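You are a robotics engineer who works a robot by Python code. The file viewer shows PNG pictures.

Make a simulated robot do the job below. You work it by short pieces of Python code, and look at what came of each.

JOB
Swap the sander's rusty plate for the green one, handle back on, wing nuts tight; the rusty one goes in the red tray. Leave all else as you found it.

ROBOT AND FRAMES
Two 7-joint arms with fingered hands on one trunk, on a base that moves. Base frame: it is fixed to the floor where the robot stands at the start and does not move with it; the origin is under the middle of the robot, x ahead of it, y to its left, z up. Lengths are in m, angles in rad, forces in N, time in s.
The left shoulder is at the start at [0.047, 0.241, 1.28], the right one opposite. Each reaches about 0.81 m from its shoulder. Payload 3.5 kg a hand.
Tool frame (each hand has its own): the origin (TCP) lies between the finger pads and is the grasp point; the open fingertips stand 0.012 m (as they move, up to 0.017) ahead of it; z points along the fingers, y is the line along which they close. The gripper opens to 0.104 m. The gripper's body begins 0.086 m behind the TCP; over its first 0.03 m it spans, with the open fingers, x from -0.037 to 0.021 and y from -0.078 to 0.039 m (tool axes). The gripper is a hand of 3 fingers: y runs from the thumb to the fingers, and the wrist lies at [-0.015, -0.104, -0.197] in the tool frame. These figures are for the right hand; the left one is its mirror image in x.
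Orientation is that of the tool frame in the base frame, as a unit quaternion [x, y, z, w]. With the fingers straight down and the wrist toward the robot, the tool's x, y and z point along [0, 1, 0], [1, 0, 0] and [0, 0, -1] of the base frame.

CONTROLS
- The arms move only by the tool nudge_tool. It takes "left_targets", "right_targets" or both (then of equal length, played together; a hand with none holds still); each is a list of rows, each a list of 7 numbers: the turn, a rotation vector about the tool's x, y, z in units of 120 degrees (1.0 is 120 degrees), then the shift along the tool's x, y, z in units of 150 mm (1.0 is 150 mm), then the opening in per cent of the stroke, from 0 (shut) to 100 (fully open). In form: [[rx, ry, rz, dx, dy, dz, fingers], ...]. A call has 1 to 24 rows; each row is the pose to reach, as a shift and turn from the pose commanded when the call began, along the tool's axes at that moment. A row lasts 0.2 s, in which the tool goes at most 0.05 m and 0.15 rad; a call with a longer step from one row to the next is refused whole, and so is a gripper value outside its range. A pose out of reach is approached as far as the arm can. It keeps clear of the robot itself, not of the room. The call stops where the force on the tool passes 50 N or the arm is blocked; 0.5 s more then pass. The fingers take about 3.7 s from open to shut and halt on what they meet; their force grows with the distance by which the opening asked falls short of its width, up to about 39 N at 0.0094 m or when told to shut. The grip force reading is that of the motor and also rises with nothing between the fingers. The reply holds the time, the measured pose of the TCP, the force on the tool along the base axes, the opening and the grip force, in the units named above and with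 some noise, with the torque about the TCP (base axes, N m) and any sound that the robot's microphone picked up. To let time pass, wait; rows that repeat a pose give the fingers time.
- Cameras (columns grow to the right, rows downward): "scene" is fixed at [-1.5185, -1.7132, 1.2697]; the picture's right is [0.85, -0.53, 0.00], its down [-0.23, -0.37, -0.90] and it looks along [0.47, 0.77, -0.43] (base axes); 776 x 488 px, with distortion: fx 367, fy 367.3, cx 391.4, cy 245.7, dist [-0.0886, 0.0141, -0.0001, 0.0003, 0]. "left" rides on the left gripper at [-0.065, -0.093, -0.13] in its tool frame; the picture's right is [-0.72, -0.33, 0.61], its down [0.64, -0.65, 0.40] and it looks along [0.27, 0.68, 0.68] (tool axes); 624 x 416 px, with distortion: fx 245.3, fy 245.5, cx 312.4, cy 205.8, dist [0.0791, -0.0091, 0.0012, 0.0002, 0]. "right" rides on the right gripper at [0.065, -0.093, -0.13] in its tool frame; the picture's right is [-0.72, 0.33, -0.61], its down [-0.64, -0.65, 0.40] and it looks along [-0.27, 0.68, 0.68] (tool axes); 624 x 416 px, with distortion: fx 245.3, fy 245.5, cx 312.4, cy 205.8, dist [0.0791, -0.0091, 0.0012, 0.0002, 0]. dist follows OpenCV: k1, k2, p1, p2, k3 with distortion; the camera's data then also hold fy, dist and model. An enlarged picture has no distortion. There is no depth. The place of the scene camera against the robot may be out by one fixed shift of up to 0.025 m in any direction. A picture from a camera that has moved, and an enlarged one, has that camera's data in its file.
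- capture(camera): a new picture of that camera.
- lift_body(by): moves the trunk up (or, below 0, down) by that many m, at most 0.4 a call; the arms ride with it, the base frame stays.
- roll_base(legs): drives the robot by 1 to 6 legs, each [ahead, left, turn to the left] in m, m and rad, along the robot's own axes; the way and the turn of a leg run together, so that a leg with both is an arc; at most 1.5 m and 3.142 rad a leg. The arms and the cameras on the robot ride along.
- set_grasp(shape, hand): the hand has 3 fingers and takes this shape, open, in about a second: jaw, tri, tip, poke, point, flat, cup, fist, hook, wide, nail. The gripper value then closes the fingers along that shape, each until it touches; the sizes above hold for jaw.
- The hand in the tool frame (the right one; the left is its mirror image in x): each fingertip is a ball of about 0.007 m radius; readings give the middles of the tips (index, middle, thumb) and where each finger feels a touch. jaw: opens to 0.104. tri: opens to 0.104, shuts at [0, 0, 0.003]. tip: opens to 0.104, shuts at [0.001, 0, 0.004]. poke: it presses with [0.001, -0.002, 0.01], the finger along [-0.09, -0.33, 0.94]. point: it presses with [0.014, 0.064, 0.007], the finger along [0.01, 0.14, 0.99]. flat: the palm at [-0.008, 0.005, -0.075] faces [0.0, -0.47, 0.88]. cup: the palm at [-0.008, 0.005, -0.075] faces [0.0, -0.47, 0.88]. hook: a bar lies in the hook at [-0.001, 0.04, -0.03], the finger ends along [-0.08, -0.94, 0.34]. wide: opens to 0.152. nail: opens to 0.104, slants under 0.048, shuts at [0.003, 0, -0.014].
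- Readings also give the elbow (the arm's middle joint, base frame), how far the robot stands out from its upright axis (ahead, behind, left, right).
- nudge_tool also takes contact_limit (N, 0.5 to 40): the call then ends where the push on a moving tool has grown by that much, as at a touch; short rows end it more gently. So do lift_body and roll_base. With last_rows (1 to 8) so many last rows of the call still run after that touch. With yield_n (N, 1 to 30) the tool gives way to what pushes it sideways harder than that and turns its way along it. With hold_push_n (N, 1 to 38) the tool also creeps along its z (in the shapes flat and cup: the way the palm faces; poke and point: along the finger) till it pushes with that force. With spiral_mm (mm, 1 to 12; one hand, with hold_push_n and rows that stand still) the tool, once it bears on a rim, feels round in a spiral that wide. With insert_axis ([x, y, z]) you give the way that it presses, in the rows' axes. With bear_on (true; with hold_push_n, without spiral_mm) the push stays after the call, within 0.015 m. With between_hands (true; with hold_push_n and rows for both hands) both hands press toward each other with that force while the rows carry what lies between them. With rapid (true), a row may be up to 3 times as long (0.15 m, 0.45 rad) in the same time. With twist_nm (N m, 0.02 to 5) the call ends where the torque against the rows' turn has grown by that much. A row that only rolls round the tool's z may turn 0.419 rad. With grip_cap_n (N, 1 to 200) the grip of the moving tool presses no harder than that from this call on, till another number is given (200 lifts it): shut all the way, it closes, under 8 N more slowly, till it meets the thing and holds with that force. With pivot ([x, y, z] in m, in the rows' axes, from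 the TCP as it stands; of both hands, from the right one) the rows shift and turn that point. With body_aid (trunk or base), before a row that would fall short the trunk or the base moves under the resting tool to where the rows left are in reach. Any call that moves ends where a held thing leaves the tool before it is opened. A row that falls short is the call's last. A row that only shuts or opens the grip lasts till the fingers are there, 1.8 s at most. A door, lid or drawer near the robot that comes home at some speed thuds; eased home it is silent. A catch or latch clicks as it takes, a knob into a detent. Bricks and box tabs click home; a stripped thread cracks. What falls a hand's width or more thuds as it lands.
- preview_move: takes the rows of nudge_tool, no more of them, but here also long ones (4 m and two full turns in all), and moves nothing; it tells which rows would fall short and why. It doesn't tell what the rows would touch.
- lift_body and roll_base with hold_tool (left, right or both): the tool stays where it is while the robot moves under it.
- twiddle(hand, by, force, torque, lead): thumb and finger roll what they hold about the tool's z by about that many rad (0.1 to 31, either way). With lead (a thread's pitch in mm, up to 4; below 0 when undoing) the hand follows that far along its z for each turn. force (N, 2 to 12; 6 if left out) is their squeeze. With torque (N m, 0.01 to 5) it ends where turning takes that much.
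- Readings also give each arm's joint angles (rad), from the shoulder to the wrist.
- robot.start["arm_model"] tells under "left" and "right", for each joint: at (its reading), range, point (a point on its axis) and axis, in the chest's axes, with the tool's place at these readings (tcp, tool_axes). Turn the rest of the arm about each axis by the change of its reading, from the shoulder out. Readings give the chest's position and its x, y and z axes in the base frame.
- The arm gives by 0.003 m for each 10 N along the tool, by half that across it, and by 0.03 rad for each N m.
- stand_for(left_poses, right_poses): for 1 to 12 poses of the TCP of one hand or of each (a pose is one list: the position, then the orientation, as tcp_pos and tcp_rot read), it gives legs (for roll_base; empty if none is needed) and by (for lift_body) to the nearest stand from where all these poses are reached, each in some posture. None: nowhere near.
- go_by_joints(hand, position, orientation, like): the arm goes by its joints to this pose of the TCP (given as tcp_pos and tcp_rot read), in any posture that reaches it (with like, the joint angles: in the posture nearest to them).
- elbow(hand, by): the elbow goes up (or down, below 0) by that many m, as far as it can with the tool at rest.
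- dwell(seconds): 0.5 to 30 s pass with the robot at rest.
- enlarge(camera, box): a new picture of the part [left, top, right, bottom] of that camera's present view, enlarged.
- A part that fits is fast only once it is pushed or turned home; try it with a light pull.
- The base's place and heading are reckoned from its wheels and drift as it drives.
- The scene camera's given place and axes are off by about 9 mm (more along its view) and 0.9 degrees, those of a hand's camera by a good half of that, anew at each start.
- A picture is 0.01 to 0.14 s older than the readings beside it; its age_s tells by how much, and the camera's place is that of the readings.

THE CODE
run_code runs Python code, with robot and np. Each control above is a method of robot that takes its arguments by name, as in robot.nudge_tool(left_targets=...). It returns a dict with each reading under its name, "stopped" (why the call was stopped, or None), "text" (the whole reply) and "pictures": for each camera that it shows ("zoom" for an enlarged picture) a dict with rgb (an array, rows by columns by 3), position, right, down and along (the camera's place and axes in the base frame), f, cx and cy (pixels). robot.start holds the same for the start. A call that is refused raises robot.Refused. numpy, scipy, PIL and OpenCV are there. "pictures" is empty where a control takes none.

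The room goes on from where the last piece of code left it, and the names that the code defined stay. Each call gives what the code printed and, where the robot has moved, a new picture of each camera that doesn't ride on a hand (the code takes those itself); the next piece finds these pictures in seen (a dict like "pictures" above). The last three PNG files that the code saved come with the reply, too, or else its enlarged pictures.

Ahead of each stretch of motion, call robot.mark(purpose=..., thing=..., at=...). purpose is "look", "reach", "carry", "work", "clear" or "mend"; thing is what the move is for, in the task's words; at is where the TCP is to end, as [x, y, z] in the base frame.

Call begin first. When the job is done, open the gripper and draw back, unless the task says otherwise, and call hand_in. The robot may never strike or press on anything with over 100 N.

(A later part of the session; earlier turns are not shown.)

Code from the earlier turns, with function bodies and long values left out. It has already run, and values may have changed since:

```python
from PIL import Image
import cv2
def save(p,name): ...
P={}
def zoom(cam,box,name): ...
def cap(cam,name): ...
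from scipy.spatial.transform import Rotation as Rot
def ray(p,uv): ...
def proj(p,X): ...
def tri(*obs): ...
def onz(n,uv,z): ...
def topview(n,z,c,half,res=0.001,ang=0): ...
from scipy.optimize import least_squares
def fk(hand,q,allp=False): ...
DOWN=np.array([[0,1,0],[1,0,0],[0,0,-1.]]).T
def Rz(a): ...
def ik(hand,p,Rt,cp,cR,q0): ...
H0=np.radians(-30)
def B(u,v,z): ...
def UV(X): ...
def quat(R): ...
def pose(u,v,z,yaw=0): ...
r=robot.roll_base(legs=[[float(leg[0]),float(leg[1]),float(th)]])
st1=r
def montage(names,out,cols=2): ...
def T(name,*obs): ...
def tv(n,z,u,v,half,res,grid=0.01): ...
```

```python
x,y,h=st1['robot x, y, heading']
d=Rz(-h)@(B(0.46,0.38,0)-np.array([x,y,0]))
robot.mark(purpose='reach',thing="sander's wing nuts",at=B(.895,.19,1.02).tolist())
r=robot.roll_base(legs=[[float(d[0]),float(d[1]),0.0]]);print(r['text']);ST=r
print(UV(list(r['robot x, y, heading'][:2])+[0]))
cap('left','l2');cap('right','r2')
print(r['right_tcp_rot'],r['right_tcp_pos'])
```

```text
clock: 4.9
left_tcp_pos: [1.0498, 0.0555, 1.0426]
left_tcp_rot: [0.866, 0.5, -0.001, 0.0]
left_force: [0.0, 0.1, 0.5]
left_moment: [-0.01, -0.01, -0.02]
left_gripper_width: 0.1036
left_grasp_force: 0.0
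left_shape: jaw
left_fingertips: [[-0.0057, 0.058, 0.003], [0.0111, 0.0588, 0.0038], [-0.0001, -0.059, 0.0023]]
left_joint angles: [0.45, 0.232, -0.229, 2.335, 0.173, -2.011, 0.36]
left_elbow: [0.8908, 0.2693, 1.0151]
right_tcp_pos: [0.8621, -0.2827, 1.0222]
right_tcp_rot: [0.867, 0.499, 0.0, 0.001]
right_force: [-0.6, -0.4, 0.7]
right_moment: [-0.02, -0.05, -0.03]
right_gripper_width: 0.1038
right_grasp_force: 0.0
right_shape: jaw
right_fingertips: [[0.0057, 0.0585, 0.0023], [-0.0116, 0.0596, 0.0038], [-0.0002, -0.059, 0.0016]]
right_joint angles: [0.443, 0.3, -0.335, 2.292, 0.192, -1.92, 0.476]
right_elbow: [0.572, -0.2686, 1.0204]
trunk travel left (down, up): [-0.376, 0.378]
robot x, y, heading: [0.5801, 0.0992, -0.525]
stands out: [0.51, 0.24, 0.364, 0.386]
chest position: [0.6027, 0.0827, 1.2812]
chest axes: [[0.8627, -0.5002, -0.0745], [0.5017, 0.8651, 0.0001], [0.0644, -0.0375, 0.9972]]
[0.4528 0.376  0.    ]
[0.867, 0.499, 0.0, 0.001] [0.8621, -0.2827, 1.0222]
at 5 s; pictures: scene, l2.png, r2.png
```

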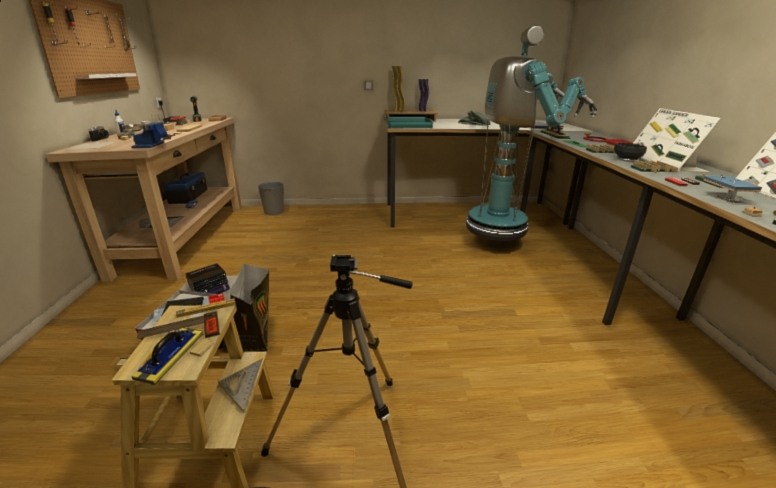

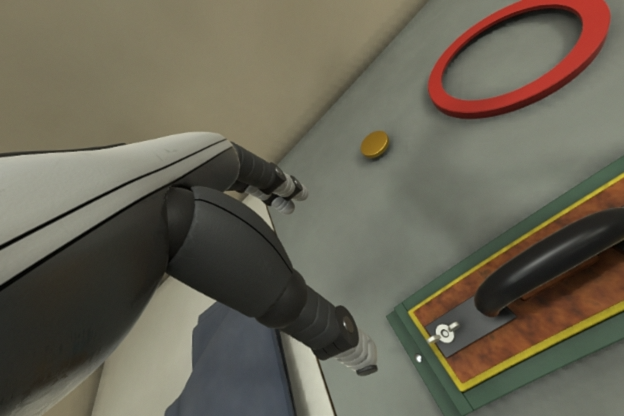

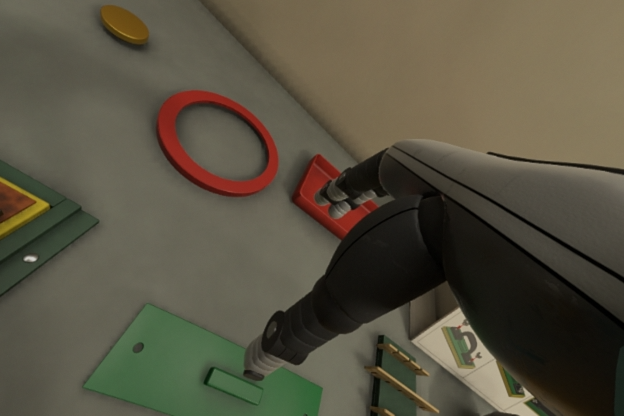

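```python
zoom('left',[360,276,570,416],'l2a')
zoom('right',[0,160,210,300],'r2a')
zoom('right',[70,276,280,416],'r2b')
for n in ['l2','l2a','r2','r2a','r2b']: print(n,P[n]['position'],P[n]['along'],P[n]['right'])
z=robot.capture(camera='left');print(z.keys())
```

```text
l2a 3.08 times; it has an f, cx and cy of its own (414, 624, 3)
r2a 3.02 times; it has an f, cx and cy of its own (414, 624, 3)
r2b 3.09 times; it has an f, cx and cy of its own (414, 624, 3)
l2 [0.9365 0.045  1.1721] [ 0.7267 -0.1102 -0.6781] [-0.6425 -0.4582 -0.6142]
l2a [0.9365 0.045  1.1721] [ 0.7267 -0.1102 -0.6781] [-0.6425 -0.4582 -0.6142]
r2 [ 0.8154 -0.1792  1.1515] [ 0.4566 -0.5751 -0.6787] [-0.0795 -0.7863  0.6128]
r2a [ 0.8154 -0.1792  1.1515] [ 0.4566 -0.5751 -0.6787] [-0.0795 -0.7863  0.6128]
r2b [ 0.8154 -0.1792  1.1515] [ 0.4566 -0.5751 -0.6787] [-0.0795 -0.7863  0.6128]
dict_keys(['stopped', 'text', 'taken', 'pictures'])
at 5 s; pictures: l2a.png, r2a.png, r2b.png
```

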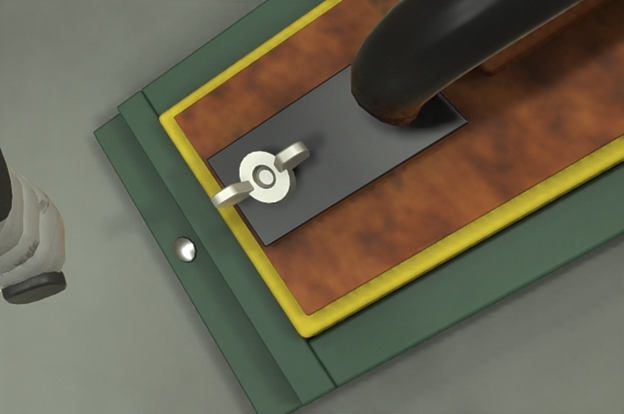

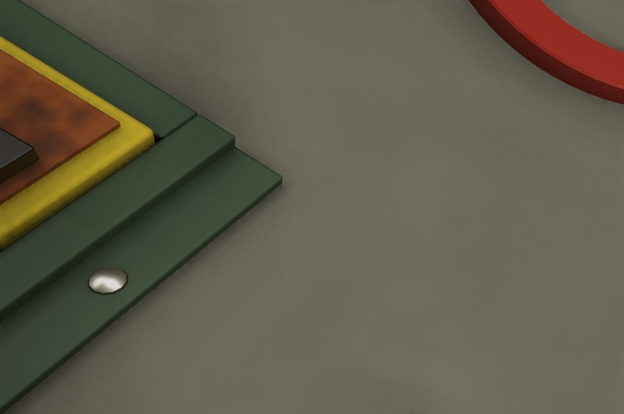

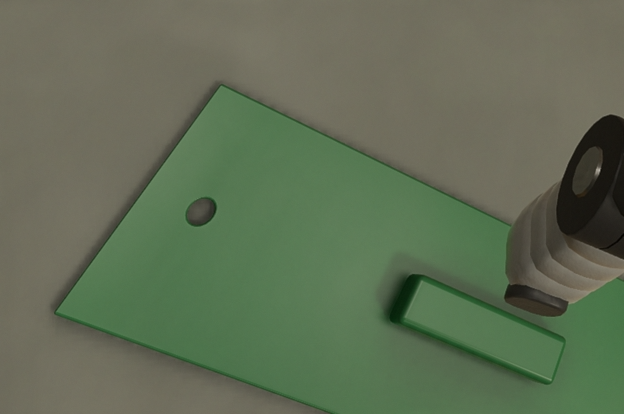

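```python
OBS={
'lz0':dict(nutL=(102,214),fixNL=(68,351),rustNL=(96,283),fixNR=(555,31),rivL=(78,297),rustNR=(464,24),footLiN=(193,166),footRiN=(320,87)),
'rz0':dict(nutL=(222,35),nutR=(359,272),fixNR=(317,374),fixFR=(406,373),rustNL=(167,26),rustNR=(326,310),rustFR=(385,316),rivR=(360,361)),
'l1a':dict(knob=(127,30),footLiN=(213,274),footRiN=(322,174),rustNL=(147,369)),
'l1b':dict(rivR=(449,145),fixNR=(621,236),fixFR=(358,40),rustNR=(420,263),rustFR=(264,124),footRoN=(349,211),nutR=(255,203),footRiN=(124,405)),
'l1c':dict(nutL=(222,205),footLiN=(404,121),footLiF=(364,51),footLoN=(222,279),rustFL=(189,175)),
'l1d':dict(gNL=(306,388),gFL=(159,333),ghL=(263,323)),
'r1a':dict(rivR=(396,260),fixNR=(267,345),fixFR=(545,238),rustNR=(192,170),rustFR=(405,118),footRoN=(246,117),footRoF=(340,95),nutR=(240,34)),
'r1b':dict(gNL=(68,98),gFL=(166,24),ghL=(156,84),ghR=(493,330),gNR=(498,394),gFR=(535,305)),
'l2':dict(knob=(374,143.5)),
'r2':dict(knob=(124.5,22)),
'l2a':dict(nutL=(264.5,176.5),rivL=(185,249),fixFL=(94,132),rustFL=(174,117),rustNL=(308,315),footLoF=(206,160),footLoN=(265,245),footLiN=(467,122)),
'r2a':dict(rivR=(108,280),fixFR=(282,178),rustFR=(120,124),footRoF=(34,147)),
'r2b':dict(gNL=(55,313),gFL=(221,84),ghL=(201,211.5)),
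}
VIEW={'lz0':('left',0,'l0'),'rz0':('right',0,'r0')}
for n in ['l1a','l1b','l1c','l1d']:VIEW[n]=('left',1,'l1')
for n in ['r1a','r1b']:VIEW[n]=('right',1,'r1')
for n in ['l2','l2a']:VIEW[n]=('left',2,'l2')
for n in ['r2','r2a','r2b']:VIEW[n]=('right',2,'r2')
ZG=[['nutL','nutR'],['fixNL','fixNR','fixFL','fixFR'],['rivL','rivR'],['rustNL','rustNR','rustFL','rustFR'],['footLiN','footRiN','footRoN','footRoF','footLiF','footLoN','footLoF'],['gNL','gFL','ghL','ghR','gNR','gFR']]
CAL={'left':np.zeros(6),'right':np.zeros(6)}
TIPOBS=[];KNOWN=[]
def corr(p,c,dp=None):
    Rc=np.array([p['right'],p['down'],p['along']]).T;q=dict(p)
    q['position']=p['position']+Rc@c[:3];Rn=Rc@Rot.from_rotvec(c[3:]).as_matrix()
    if dp is not None: q['position']=q['position']+dp[:3];Rn=Rot.from_rotvec(dp[3:]).as_matrix()@Rn
    q['right'],q['down'],q['along']=Rn.T;return q
def camdir(p,uv):
    o,d=ray(p,uv);return np.array([p['right'],p['down'],p['along']])@d
def BA(verbose=True):
    global PT,DP
    names=sorted({k for o in OBS.values() for k in o});grp=sorted({VIEW[n][2] for n in OBS})
    X0=[]
    for k in names:
        ob=[(n,o[k]) for n,o in OBS.items() if k in o]
        X0.append(tri(*ob)[0] if len({VIEW[n][2] for n,_ in ob})>1 else onz(*ob[0],.88))
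    D={n:np.array([camdir(P[n],uv) for uv in o.values()]) for n,o in OBS.items()};I={n:[names.index(k) for k in o] for n,o in OBS.items()}
    TD=[(h,n,camdir(P[n],uv),X,s) for h,n,uv,X,s in TIPOBS]
    ng=len(grp)
    def un(x): return {'left':x[:6],'right':x[6:12]},[x[12:15],x[15:18],np.zeros(3)],x[18:18+6*ng].reshape(-1,6),x[18+6*ng:].reshape(-1,3)
    c0=np.array([.58,.1,0])
    def f(x,rep=False):
        c,s,dp,X=un(x);R_=[]
        for n in OBS:
            h,k,g=VIEW[n];q=corr(P[n],c[h],dp[grp.index(g)]);Rc=np.array([q['right'],q['down'],q['along']])
            Y=(X[I[n]]-c0)@Rz(s[k][2]).T+c0+np.r_[s[k][:2],0];v=(Y-q['position'])@Rc.T;ds=np.linalg.norm(v,axis=1)[:,None]
            e=v-D[n]*ds;R_.append((e/np.sqrt(.0002**2+(ds*.001)**2)).ravel())
            if rep: print(n,{k:round(float(np.linalg.norm(a))*1e3,1) for k,a in zip(OBS[n],e)})
        for h,n,d,Y,sg in TD:
            q=corr(P[n],c[h]);v=np.array([q['right'],q['down'],q['along']])@(Y-q['position']);e=v-d*np.linalg.norm(v);R_.append(e/sg)
            if rep: print('tip',h,n,e*1e3)
        for k,ax,val,sg in KNOWN: R_.append([(UV(X[names.index(k)])[ax]-val)/sg])
        for h in c: R_.append(c[h]/np.r_[[.0035]*3,[.006]*3])
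        for k in (0,1): R_.append(s[k]/[.01,.01,.02])
        R_.append((dp/np.r_[[.0004]*3,[.001]*3]).ravel())
        for g in ZG:
            z=X[[names.index(k) for k in g if k in names],2];R_.append((z-z.mean())/.0001)
        return np.concatenate(R_)
    s=least_squares(f,np.r_[np.zeros(18+6*ng),np.ravel(X0)],x_scale=.001,loss='soft_l1',f_scale=2,max_nfev=30)
    c,st,dp,X=un(s.x);sd=np.sqrt(np.diag(np.linalg.pinv(s.jac.T@s.jac)));sc,_,_,sX=un(sd)
    CAL.update(c);PT={k:X[i] for i,k in enumerate(names)};DP=dict(zip(grp,dp))
    if verbose: f(s.x,True)
    print('cost',s.cost,'cal',c,'sd',sc,st)
    for i,k in enumerate(names): print(k,UV(X[i]),sX[i])
BA()
```

```text
lz0 {'nutL': 0.5, 'fixNL': 0.0, 'rustNL': 0.3, 'fixNR': 1.3, 'rivL': 1.5, 'rustNR': 0.2, 'footLiN': 8.8, 'footRiN': 1.1}
rz0 {'nutL': 1.0, 'nutR': 0.5, 'fixNR': 0.9, 'fixFR': 1.1, 'rustNL': 0.9, 'rustNR': 0.5, 'rustFR': 0.3, 'rivR': 0.5}
l1a {'knob': 1.4, 'footLiN': 1.6, 'footRiN': 2.2, 'rustNL': 1.8}
l1b {'rivR': 0.2, 'fixNR': 0.3, 'fixFR': 0.4, 'rustNR': 0.5, 'rustFR': 0.6, 'footRoN': 0.1, 'nutR': 0.2, 'footRiN': 1.0}
l1c {'nutL': 0.5, 'footLiN': 0.8, 'footLiF': 0.0, 'footLoN': 0.5, 'rustFL': 0.7}
l1d {'gNL': 0.2, 'gFL': 0.4, 'ghL': 0.4}
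r1a {'rivR': 0.2, 'fixNR': 0.7, 'fixFR': 0.3, 'rustNR': 0.2, 'rustFR': 0.4, 'footRoN': 0.1, 'footRoF': 0.2, 'nutR': 0.3}
r1b {'gNL': 0.2, 'gFL': 0.3, 'ghL': 0.1, 'ghR': 0.0, 'gNR': 0.0, 'gFR': 0.0}
l2 {'knob': 0.1}
r2 {'knob': 0.7}
l2a {'nutL': 0.4, 'rivL': 0.3, 'fixFL': 0.0, 'rustFL': 0.4, 'rustNL': 1.2, 'footLoF': 0.0, 'footLoN': 0.2, 'footLiN': 0.4}
r2a {'rivR': 0.1, 'fixFR': 0.2, 'rustFR': 0.1, 'footRoF': 0.1}
r2b {'gNL': 0.1, 'gFL': 0.3, 'ghL': 0.1}
cost 85.5789493201772 cal {'left': array([ 0.0013,  0.0012,  0.0023, -0.0015, -0.0004,  0.0025]), 'right': array([ 0.0023, -0.0006, -0.0017, -0.0008, -0.0017, -0.002 ])} sd {'left': array([0.003 , 0.0029, 0.0027, 0.0032, 0.0031, 0.0037]), 'right': array([0.0029, 0.0027, 0.0027, 0.0032, 0.0035, 0.0036])} [array([-0.0052, -0.003 , -0.0052]), array([-0.0023, -0.0015,  0.0001]), array([0., 0., 0.])]
fixFL [0.8769 0.6082 0.8657] [0.0039 0.0037 0.0048]
fixFR [0.8851 0.3209 0.8657] [0.0028 0.003  0.0048]
fixNL [0.785  0.6058 0.8657] [0.0042 0.004  0.0048]
fixNR [0.791  0.3183 0.8656] [0.0027 0.0028 0.0048]
footLiF [0.8465 0.5057 0.891 ] [0.0032 0.003  0.0046]
footLiN [0.8194 0.5034 0.891 ] [0.003  0.0031 0.0046]
footLoF [0.8443 0.5712 0.891 ] [0.0035 0.0035 0.0046]
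footLoN [0.818  0.5703 0.891 ] [0.0033 0.0036 0.0046]
footRiN [0.8225 0.4213 0.891 ] [0.0028 0.0028 0.0046]
footRoF [0.8506 0.3565 0.891 ] [0.0027 0.0028 0.0046]
footRoN [0.8238 0.3556 0.891 ] [0.0027 0.0027 0.0046]
gFL [0.848  0.2406 0.8644] [0.0027 0.0033 0.0049]
gFR [0.8649 0.0197 0.8644] [0.0034 0.0055 0.0049]
gNL [0.7865 0.2356 0.8644] [0.0028 0.0031 0.0049]
gNR [0.8047 0.0156 0.8644] [0.0038 0.0052 0.0049]
ghL [0.8188 0.2218 0.8644] [0.0028 0.0033 0.0049]
ghR [0.8332 0.0339 0.8644] [0.0035 0.0051 0.0049]
knob [1.0933 0.4798 0.8785] [0.0053 0.0031 0.0049]
nutL [0.831  0.5575 0.8993] [0.0033 0.0034 0.0045]
nutR [0.8364 0.3695 0.8993] [0.0027 0.0027 0.0045]
rivL [0.8298 0.5996 0.8681] [0.0035 0.0038 0.0048]
rivR [0.8378 0.327  0.8681] [0.0027 0.0028 0.0048]
rustFL [0.8616 0.5747 0.883 ] [0.0036 0.0034 0.0046]
rustFR [0.8681 0.3535 0.883 ] [0.0028 0.0028 0.0046]
rustNL [0.8004 0.5716 0.883 ] [0.0032 0.0036 0.0046]
rustNR [0.8064 0.3522 0.883 ] [0.0026 0.0027 0.0046]
at 5 s; pictures: none, as the robot has not moved
```

```python
del OBS['lz0']['footLiN']
def C(n): 
    h=VIEW[n][0] if n in VIEW else ('left' if n[0]=='l' else 'right')
    return corr(P[n],CAL[h],DP.get(VIEW[n][2]) if n in VIEW else None)
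print('arch outer',UV(onz(C('l2a'),(353,100),.915)),UV(onz(C('l2a'),(365,112),.915)),UV(onz(C('l2a'),(395,125),.891)))
print('arch top edges',UV(onz(C('l2'),(560,232),.95)),UV(onz(C('l2'),(575,268),.95)))
from scipy.spatial.transform import Slerp
from scipy.interpolate import PchipInterpolator
def meas(h,r=None):
    r=r or ST;return np.array(r[h+'_tcp_pos']),Rot.from_quat(r[h+'_tcp_rot']).as_matrix()
CMD={h:meas(h) for h in('left','right')};GR={'left':100.,'right':100.}
def RY(deg): return Rz(H0+np.radians(deg))@DOWN
def yaw_of(R): 
    y=UV(R[:,1]);return np.degrees(np.arctan2(y[1],y[0]))
def row(h,p,R,g):
    p0,R0=CMD[h]
    return list(map(float,np.r_[Rot.from_matrix(R0.T@R).as_rotvec()/np.radians(120),R0.T@(np.array(p)-p0)/.15,g]))
def show(r,hs=('left','right')):
    print('t',r['clock'],'stopped',r['stopped'])
    for h in hs:
        p,R=meas(h,r);print(h,'uvz',UV(p),'yaw %.1f'%yaw_of(R),'zax',UV(R[:,2]),'F',UV(r[h+'_force']).round(1),'M',UV(r[h+'_moment']).round(2),'w',r[h+'_gripper_width'],'g',r[h+'_grasp_force'],r[h+'_fingertips'])
    for l in r['text'].split('\n'):
        if l.split(':')[0] not in robot.start: print('   >',l)
LOG=[]
def play(seq,quiet=False,**kw):
    global ST
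    a={h+'_targets':[row(h,*s) for s in seq[h]] for h in seq}
    r=robot.nudge_tool(**a,**kw);ST=r;LOG.append(r)
    for h in seq:
        GR[h]=seq[h][-1][2]
        CMD[h]=meas(h) if (r['stopped'] or 'hold_push_n' in kw or 'yield_n' in kw) else (np.array(seq[h][-1][0]),seq[h][-1][1])
    if not quiet: show(r,list(seq))
    return r
def path(h,wps,R=None,g=None,n=None,step=.03):
    p0,R0=CMD[h];R=R0 if R is None else R;g=GR[h] if g is None else g
    W=np.array([p0]+list(wps));s=np.r_[0,np.cumsum(np.maximum(np.linalg.norm(np.diff(W,axis=0),axis=1),1e-6))]
    ang=np.linalg.norm(Rot.from_matrix(R0.T@R).as_rotvec())
    n=n or int(min(24,max(2,np.ceil(1.3*s[-1]/step),np.ceil(1.3*ang/.14))))
    t=np.arange(1,n+1)/n;t=.5*t+.5*(3*t*t-2*t**3);t[-1]=1
    f=PchipInterpolator(s/s[-1],W);sl=Slerp([0,1],Rot.from_matrix([R0,R]))
    return [(f(a),sl(a).as_matrix(),g) for a in t]
def pct(w): return float(np.clip(w/.104*100,0,100))
YS=np.degrees(np.arctan2(*(UV(PT['nutR'])-UV(PT['nutL']))[:2]*[1,-1]));print('sander yaw',YS)
sq={'left':path('left',[PT['nutL']*[1,1,0]+[0,0,1.0]],RY(YS),pct(.028),n=12),'right':path('right',[B(.845,.34,.99),PT['nutR']*[1,1,0]+[0,0,.955]],RY(YS),pct(.028),n=12)}
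print(robot.preview_move(**{h+'_targets':[row(h,*s) for s in sq[h]] for h in sq})['text'])
```

```text
arch outer [0.8334 0.5223 0.915 ] [0.8296 0.5218 0.915 ] [0.8271 0.519  0.891 ]
arch top edges [0.8406 0.4496 0.95  ] [0.821  0.4614 0.95  ]
sander yaw 1.6665629334208856
every row is in reach
left fingertips at the last pose, as now bent (base frame): [[1.047, 0.033, 0.997], [1.056, 0.048, 0.996], [0.947, 0.094, 0.998]]
right fingertips at the last pose, as now bent (base frame): [[0.963, -0.12, 0.953], [0.955, -0.136, 0.952], [0.857, -0.07, 0.954]]
at 5 s; pictures: scene
```

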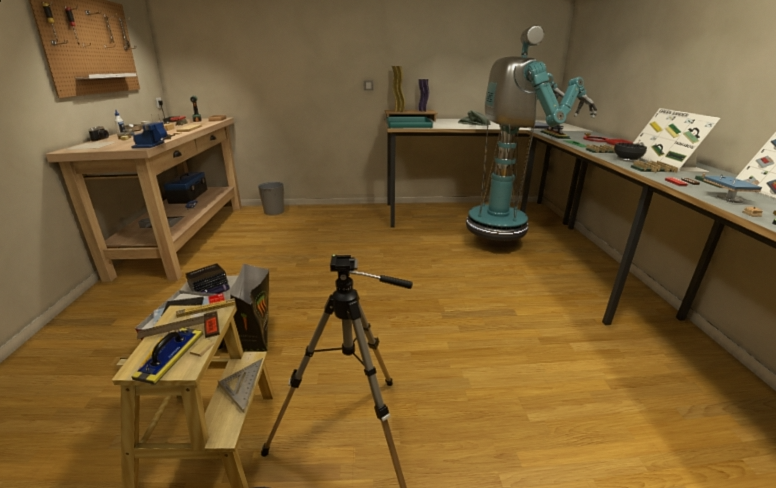

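```python
robot.mark(purpose='reach',thing='wing nuts',at=(PT['nutR']+[0,0,.004]).tolist())
r=robot.set_grasp(shape='tip',hand='right');r=robot.set_grasp(shape='tip',hand='left');ST=r;show(r)
sq={'left':path('left',[PT['nutL']*[1,1,0]+[0,0,1.015]],RY(YS),pct(.028),n=14),'right':path('right',[B(.845,.34,.99),PT['nutR']*[1,1,0]+[0,0,.955]],RY(YS),pct(.028),n=14)}
play(sq)
cap('left','l3');cap('right','r3');S3=ST
```

```text
t 6.7 stopped None
left uvz [0.8825 0.5728 1.0427] yaw 0.0 zax [-0.001  -0.0017 -1.    ] F [0.8 0.  0. ] M [ 0.    0.01 -0.01] w 0.1032 g 0.0 [[-0.0015, 0.0577, 0.0023], [0.0094, -0.0034, -0.045], [-0.0001, -0.059, 0.0023]]
right uvz [0.8876 0.1866 1.0238] yaw -0.2 zax [ 0.0017 -0.001  -1.    ] F [-0.3 -0.6  1.1] M [0.03 0.01 0.  ] w 0.104 g 0.1 [[0.0012, 0.0576, 0.0025], [-0.0092, -0.0038, -0.0469], [0.0003, -0.0595, 0.0014]]
t 10.0 stopped None
left uvz [0.8316 0.5564 1.0141] yaw 1.4 zax [ 0.  0. -1.] F [-0.7 -0.3 -0.6] M [ 0.03 -0.01  0.  ] w 0.0294 g 0.0 [[0.0007, 0.0211, 0.0048], [0.0089, -0.0047, -0.0476], [-0.0005, -0.0223, 0.0025]]
right uvz [0.8368 0.3697 0.957 ] yaw 1.8 zax [-0.0072 -0.0006 -1.    ] F [-0.6 -0.2  1. ] M [-0.03  0.02  0.  ] w 0.0268 g 0.0 [[0.0004, 0.0214, 0.0038], [-0.0092, -0.0038, -0.0469], [0.0002, -0.0218, 0.0033]]
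   > left joints allow a turn about the tool's z of: [4.538, 0.0]
   > right joints allow a turn about the tool's z of: [0.175, -4.363]
at 10 s; pictures: scene, l3.png, r3.png
```

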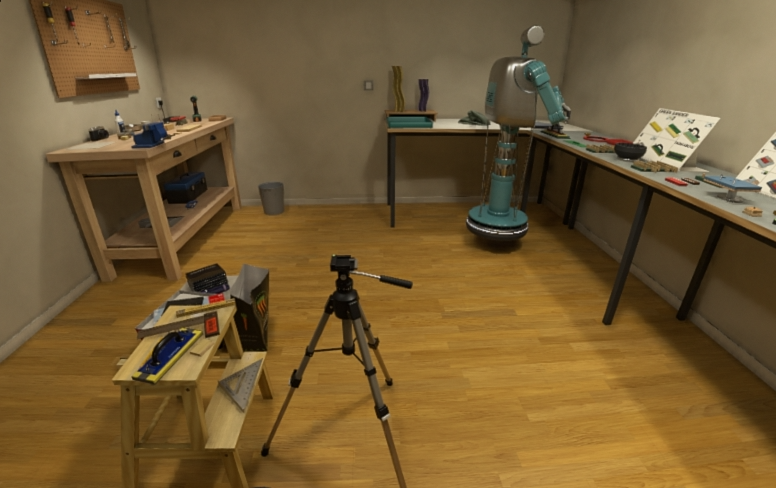

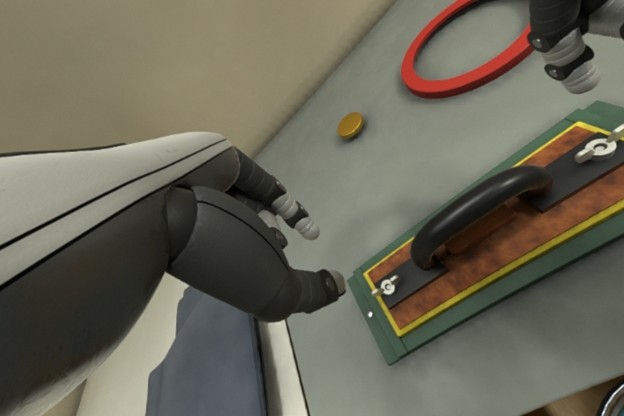

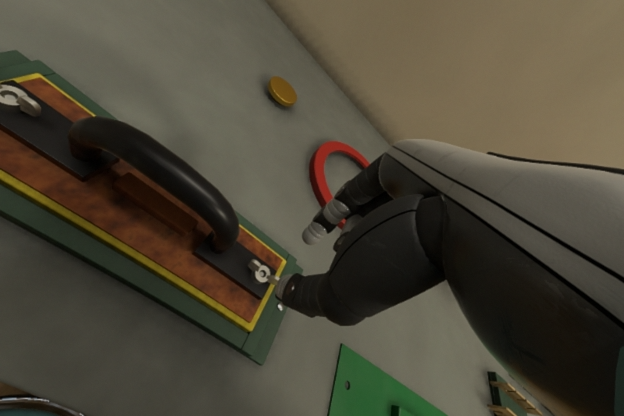

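```python
def tipsW(h,r=None):
    p,R=meas(h,r);return [p+R@np.array(t) for t in (r or ST)[h+'_fingertips']]
MOUNT={'left':np.array([-.065,-.093,-.13]),'right':np.array([.065,-.093,-.13])}
def over(n,h,extra=(),sc=2,names=True):
    q=corr(P[n],CAL[h]);im=cv2.resize(np.asarray(P[n]['rgb']).astype(np.uint8),None,fx=sc,fy=sc,interpolation=cv2.INTER_CUBIC)
    im=(255*(im/255.)**.75).astype(np.uint8)
    for k,X in (list(PT.items()) if names else [])+[('x%d'%i,X) for i,X in enumerate(extra)]:
        if (X-q['position'])@q['along']<=0: continue
        u,v=proj(q,X)
        if 0<u<624 and 0<v<414:
            c=(int((u+.5)*sc),int((v+.5)*sc));cv2.circle(im,c,2,(255,0,255),-1);print(n,k,round(u,1),round(v,1),end='; ')
    print();Image.fromarray(im).save(n+'.png');return im
zoom('right',[165,210,375,350],'r3a');zoom('left',[270,210,480,350],'l3a');zoom('left',[414,50,624,190],'l3b')
over('r3a','right',tipsW('right'));over('l3a','left',tipsW('left'));over('l3b','left',tipsW('right'));
for h,n in [('left','l3a'),('right','r3a')]:
    p,R=meas(h);print(R.T@(P[n]['position']-p),R.T@P[n]['right'],R.T@P[n]['down'],R.T@P[n]['along'])
for h,n in [('left','l0'),('right','r0')]:
    p,R=meas(h,robot.start);print(R.T@(P[n]['position']-p),R.T@P[n]['right'],R.T@P[n]['down'],R.T@P[n]['along'])
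```

```text
r3a 3.03 times; it has an f, cx and cy of its own (414, 624, 3)
l3a 3.04 times; it has an f, cx and cy of its own (414, 624, 3)
l3b 3.06 times; it has an f, cx and cy of its own (414, 624, 3)
r3a fixFR 413.3 183.6; r3a footRiN 104.0 128.4; r3a footRoF 337.0 187.8; r3a footRoN 297.4 267.5; r3a gFL 529.6 396.8; r3a nutR 296.0 195.4; r3a rivR 350.1 289.1; r3a rustFR 354.7 155.3; r3a rustNR 262.4 335.1; r3a x0 436.6 76.9; r3a x1 597.3 119.9; r3a x2 372.7 226.5; 
l3a fixFL 230.8 209.5; l3a footLiF 465.1 106.4; l3a footLiN 526.2 171.1; l3a footLoF 310.2 218.9; l3a footLoN 350.2 287.7; l3a nutL 351.3 227.2; l3a rivL 295.8 305.9; l3a rustFL 290.8 187.5; l3a rustNL 385.2 344.6; l3a x0 121.7 68.0; l3a x2 186.2 214.2; 
l3b fixFR 516.5 165.3; l3b footRoF 519.8 250.7; l3b nutR 527.6 293.6; l3b rustFR 467.2 230.9; l3b x0 449.7 119.6; 
[-0.0641 -0.0932 -0.1299] [-0.7187 -0.3243  0.615 ] [ 0.6406 -0.6527  0.4044] [0.2703 0.6847 0.6769]
[ 0.0663 -0.0921 -0.1293] [-0.7199  0.3234 -0.6141] [-0.6391 -0.6539  0.405 ] [-0.2705  0.6841  0.6774]
[-0.0641 -0.0923 -0.1292] [-0.7185 -0.3253  0.6148] [ 0.6409 -0.6531  0.4034] [0.2703 0.6838 0.6777]
[ 0.0658 -0.0927 -0.1296] [-0.7194  0.3257 -0.6135] [-0.6403 -0.6532  0.4041] [-0.2692  0.6835  0.6785]
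at 10 s; pictures: r3a.png, l3a.png, l3b.png
```

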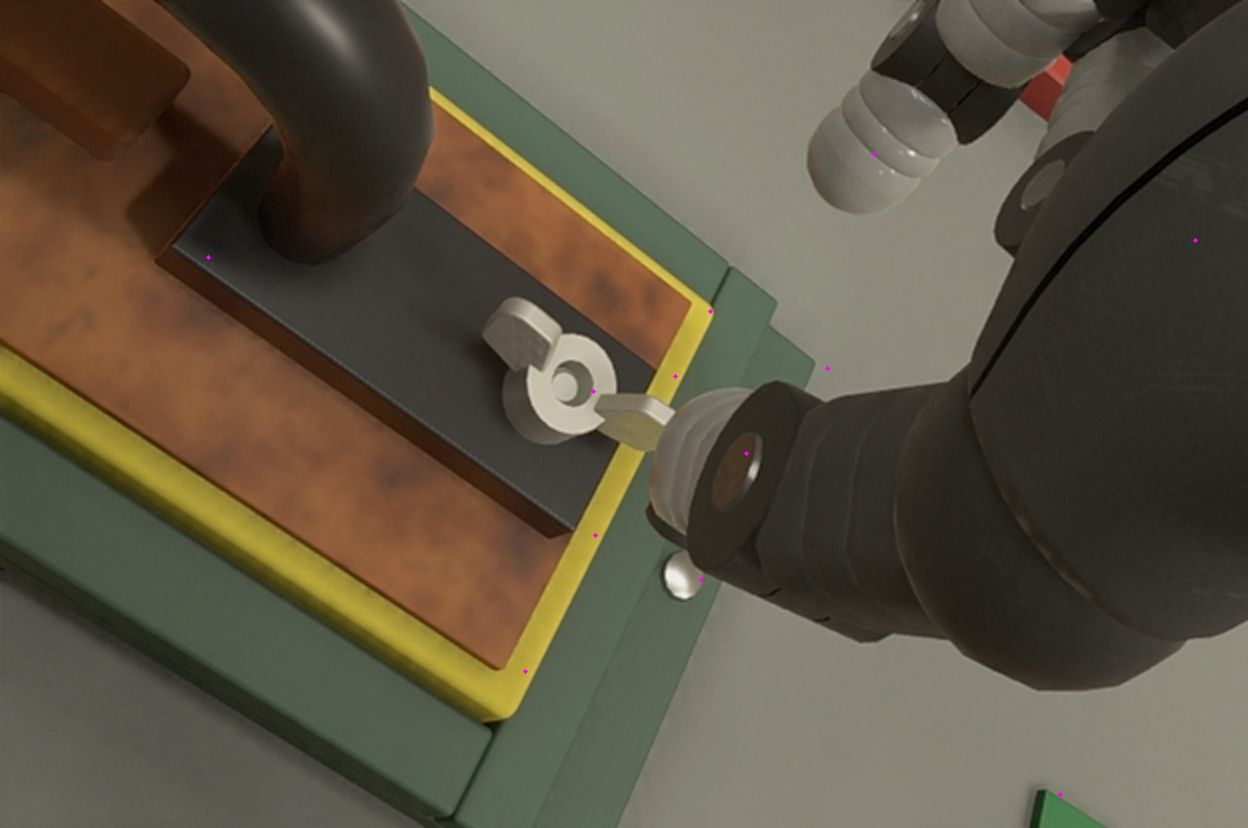

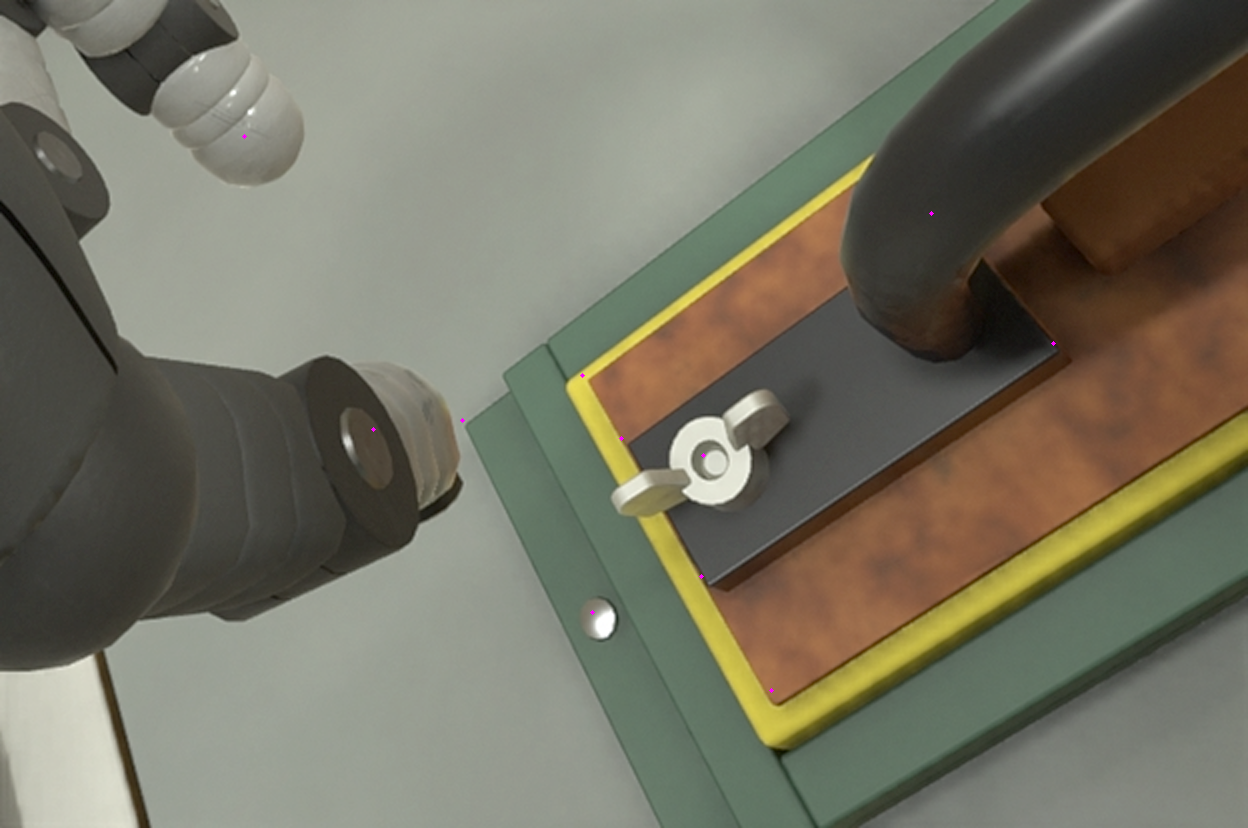

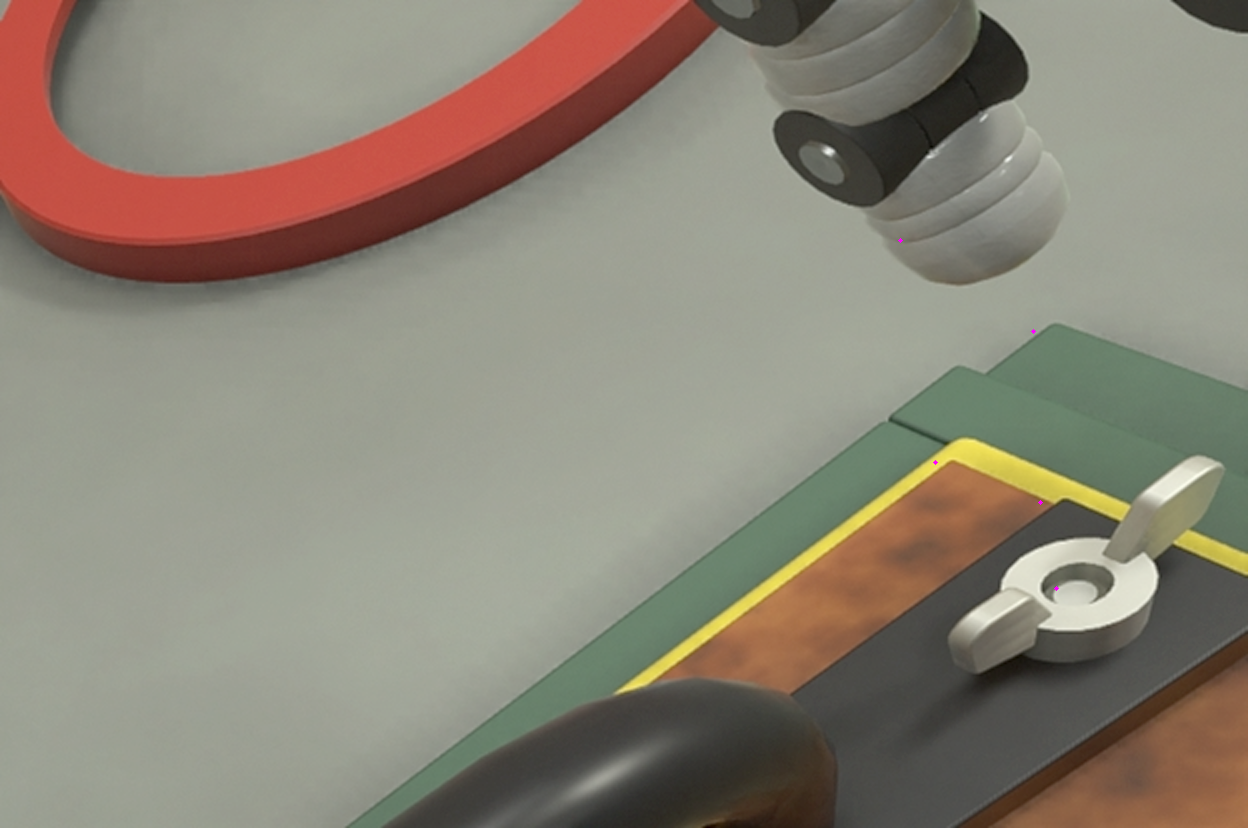

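```python
def add(n,h,g,sc=2,**k):
    OBS.setdefault(n,{}).update({a:((b[0]+.5)/sc-.5,(b[1]+.5)/sc-.5) for a,b in k.items()});VIEW[n]=(h,2,g)
def h2(u,v,sc=2): return ((u+.5)/sc-.5,(v+.5)/sc-.5)
add('r3a','right','r3',nutR=(573,383),rivR=(683,575),rustFR=(692,301),rustNR=(505,667),fixFR=(815,360),footRoN=(574,529),footRiN=(172,244),footRoF=(657,372),gFL=(1044,790))
add('l3a','left','l3',nutL=(710,461),rivL=(599,618),rustFL=(589,378),rustNL=(777,700),fixFL=(466,424),footLoF=(628,445),footLoN=(711,583),footLiN=(1058,352))
add('l3b','left','l3',nutR=(1077,584),rustFR=(950,459),fixFR=(1054,323),footRoF=(1062,498))
add('l3','left','l3',sc=1,knob=(350,124));add('r3','right','r3',sc=1,knob=(283,90))
TIPOBS[:]=[('right','r3a',h2(864,158),tipsW('right',S3)[0],.001),('left','l3a',h2(247,130),tipsW('left',S3)[0],.001),('left','l3b',h2(968,205),tipsW('right',S3)[0],.0015)]
BA()
zoom('right',[0,45,210,185],'r3b');zoom('right',[280,296,460,416],'r3c');over('r3b','right');over('r3c','right');
```

```text
lz0 {'nutL': 0.9, 'fixNL': 0.0, 'rustNL': 0.8, 'fixNR': 1.4, 'rivL': 1.4, 'rustNR': 0.2, 'footRiN': 0.4}
rz0 {'nutL': 0.9, 'nutR': 0.5, 'fixNR': 1.3, 'fixFR': 0.9, 'rustNL': 1.2, 'rustNR': 0.6, 'rustFR': 0.3, 'rivR': 0.4}
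l1a {'knob': 0.7, 'footLiN': 2.1, 'footRiN': 2.7, 'rustNL': 2.1}
l1b {'rivR': 0.1, 'fixNR': 0.7, 'fixFR': 0.2, 'rustNR': 0.9, 'rustFR': 0.5, 'footRoN': 0.3, 'nutR': 0.2, 'footRiN': 0.5}
l1c {'nutL': 0.5, 'footLiN': 0.4, 'footLiF': 0.0, 'footLoN': 0.6, 'rustFL': 1.0}
l1d {'gNL': 0.4, 'gFL': 0.2, 'ghL': 0.5}
r1a {'rivR': 0.2, 'fixNR': 0.6, 'fixFR': 0.4, 'rustNR': 0.1, 'rustFR': 0.6, 'footRoN': 0.1, 'footRoF': 0.2, 'nutR': 0.4}
r1b {'gNL': 0.2, 'gFL': 0.3, 'ghL': 0.0, 'ghR': 0.0, 'gNR': 0.0, 'gFR': 0.0}
l2 {'knob': 0.1}
r2 {'knob': 0.6}
l2a {'nutL': 0.4, 'rivL': 0.3, 'fixFL': 0.2, 'rustFL': 0.2, 'rustNL': 0.9, 'footLoF': 0.1, 'footLoN': 0.0, 'footLiN': 0.1}
r2a {'rivR': 0.2, 'fixFR': 0.3, 'rustFR': 0.4, 'footRoF': 0.3}
r2b {'gNL': 0.1, 'gFL': 0.3, 'ghL': 0.2}
r3a {'nutR': 0.2, 'rivR': 0.2, 'rustFR': 0.2, 'rustNR': 0.2, 'fixFR': 0.3, 'footRoN': 0.1, 'footRiN': 0.3, 'footRoF': 0.3, 'gFL': 0.3}
l3a {'nutL': 0.1, 'rivL': 0.0, 'rustFL': 0.3, 'rustNL': 0.3, 'fixFL': 0.2, 'footLoF': 0.1, 'footLoN': 0.3, 'footLiN': 0.3}
l3b {'nutR': 0.0, 'rustFR': 0.1, 'fixFR': 0.4, 'footRoF': 0.1}
l3 {'knob': 0.5}
r3 {'knob': 0.6}
tip right r3a [ 0.5066 -0.6204  0.0729]
tip left l3a [ 1.2291  0.2647 -0.0264]
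tip left l3b [-0.8132  0.3649  0.9844]
cost 71.24455092816608 cal {'left': array([ 0.0006,  0.002 ,  0.0058, -0.0024, -0.0055,  0.0033]), 'right': array([ 0.0034,  0.0008,  0.0035,  0.0025, -0.0033,  0.0002])} sd {'left': array([0.0011, 0.0009, 0.0017, 0.0025, 0.0023, 0.0024]), 'right': array([0.0009, 0.0009, 0.0018, 0.0024, 0.0026, 0.0021])} [array([ 0.0064,  0.0001, -0.0107]), array([ 0.0029, -0.0003, -0.0018]), array([0., 0., 0.])]
fixFL [0.8812 0.614  0.8583] [0.0015 0.0012 0.0019]
fixFR [0.8899 0.32   0.8583] [0.0012 0.0013 0.0019]
fixNL [0.7878 0.6109 0.8583] [0.0026 0.0014 0.0019]
fixNR [0.7938 0.3171 0.8583] [0.0011 0.0013 0.0019]
footLiF [0.8503 0.5089 0.8838] [0.0014 0.0011 0.0018]
footLiN [0.8226 0.5071 0.8838] [0.0012 0.001  0.0018]
footLoF [0.8478 0.576  0.8838] [0.0014 0.0011 0.0018]
footLoN [0.8209 0.5748 0.8838] [0.0013 0.0011 0.0018]
footRiN [0.8258 0.423  0.8838] [0.0011 0.0011 0.0018]
footRoF [0.8546 0.356  0.8838] [0.0011 0.0012 0.0018]
footRoN [0.8274 0.3553 0.8838] [0.0011 0.0012 0.0018]
gFL [0.8524 0.2384 0.8561] [0.0011 0.0014 0.0019]
gFR [0.8698 0.0134 0.8561] [0.0016 0.0021 0.0019]
gNL [0.7898 0.2331 0.8561] [0.0011 0.0014 0.0019]
gNR [0.8086 0.0091 0.8561] [0.0015 0.002  0.0019]
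ghL [0.8227 0.2191 0.8561] [0.0011 0.0014 0.0019]
ghR [0.8375 0.0278 0.8561] [0.0015 0.002  0.0019]
knob [1.1027 0.4833 0.8707] [0.0021 0.0014 0.0021]
nutL [0.8343 0.5618 0.8925] [0.0013 0.001  0.0018]
nutR [0.8402 0.3694 0.8925] [0.0011 0.0012 0.0018]
rivL [0.8332 0.6049 0.8605] [0.0014 0.0011 0.0019]
rivR [0.8416 0.3262 0.8605] [0.0011 0.0012 0.0019]
rustFL [0.8657 0.5794 0.8758] [0.0014 0.0011 0.0018]
rustFR [0.8727 0.3534 0.8757] [0.0011 0.0012 0.0018]
rustNL [0.803  0.5764 0.8758] [0.0013 0.0011 0.0018]
rustNR [0.8097 0.3516 0.8757] [0.0011 0.0012 0.0018]
r3b 3.06 times; it has an f, cx and cy of its own (414, 624, 3)
r3c 3.58 times; it has an f, cx and cy of its own (414, 624, 3)
r3b fixFL 78.7 45.4; r3b footLiF 335.2 327.0; r3b footLiN 236.7 393.3; r3b footLoF 64.2 125.3; r3b nutL 52.4 167.5; r3b rustFL 135.4 115.3; 
r3c gFL 217.3 175.0; r3c ghL 234.4 309.9; r3c rivR 3.7 47.9;
at 10 s; pictures: r3b.png, r3c.png
```

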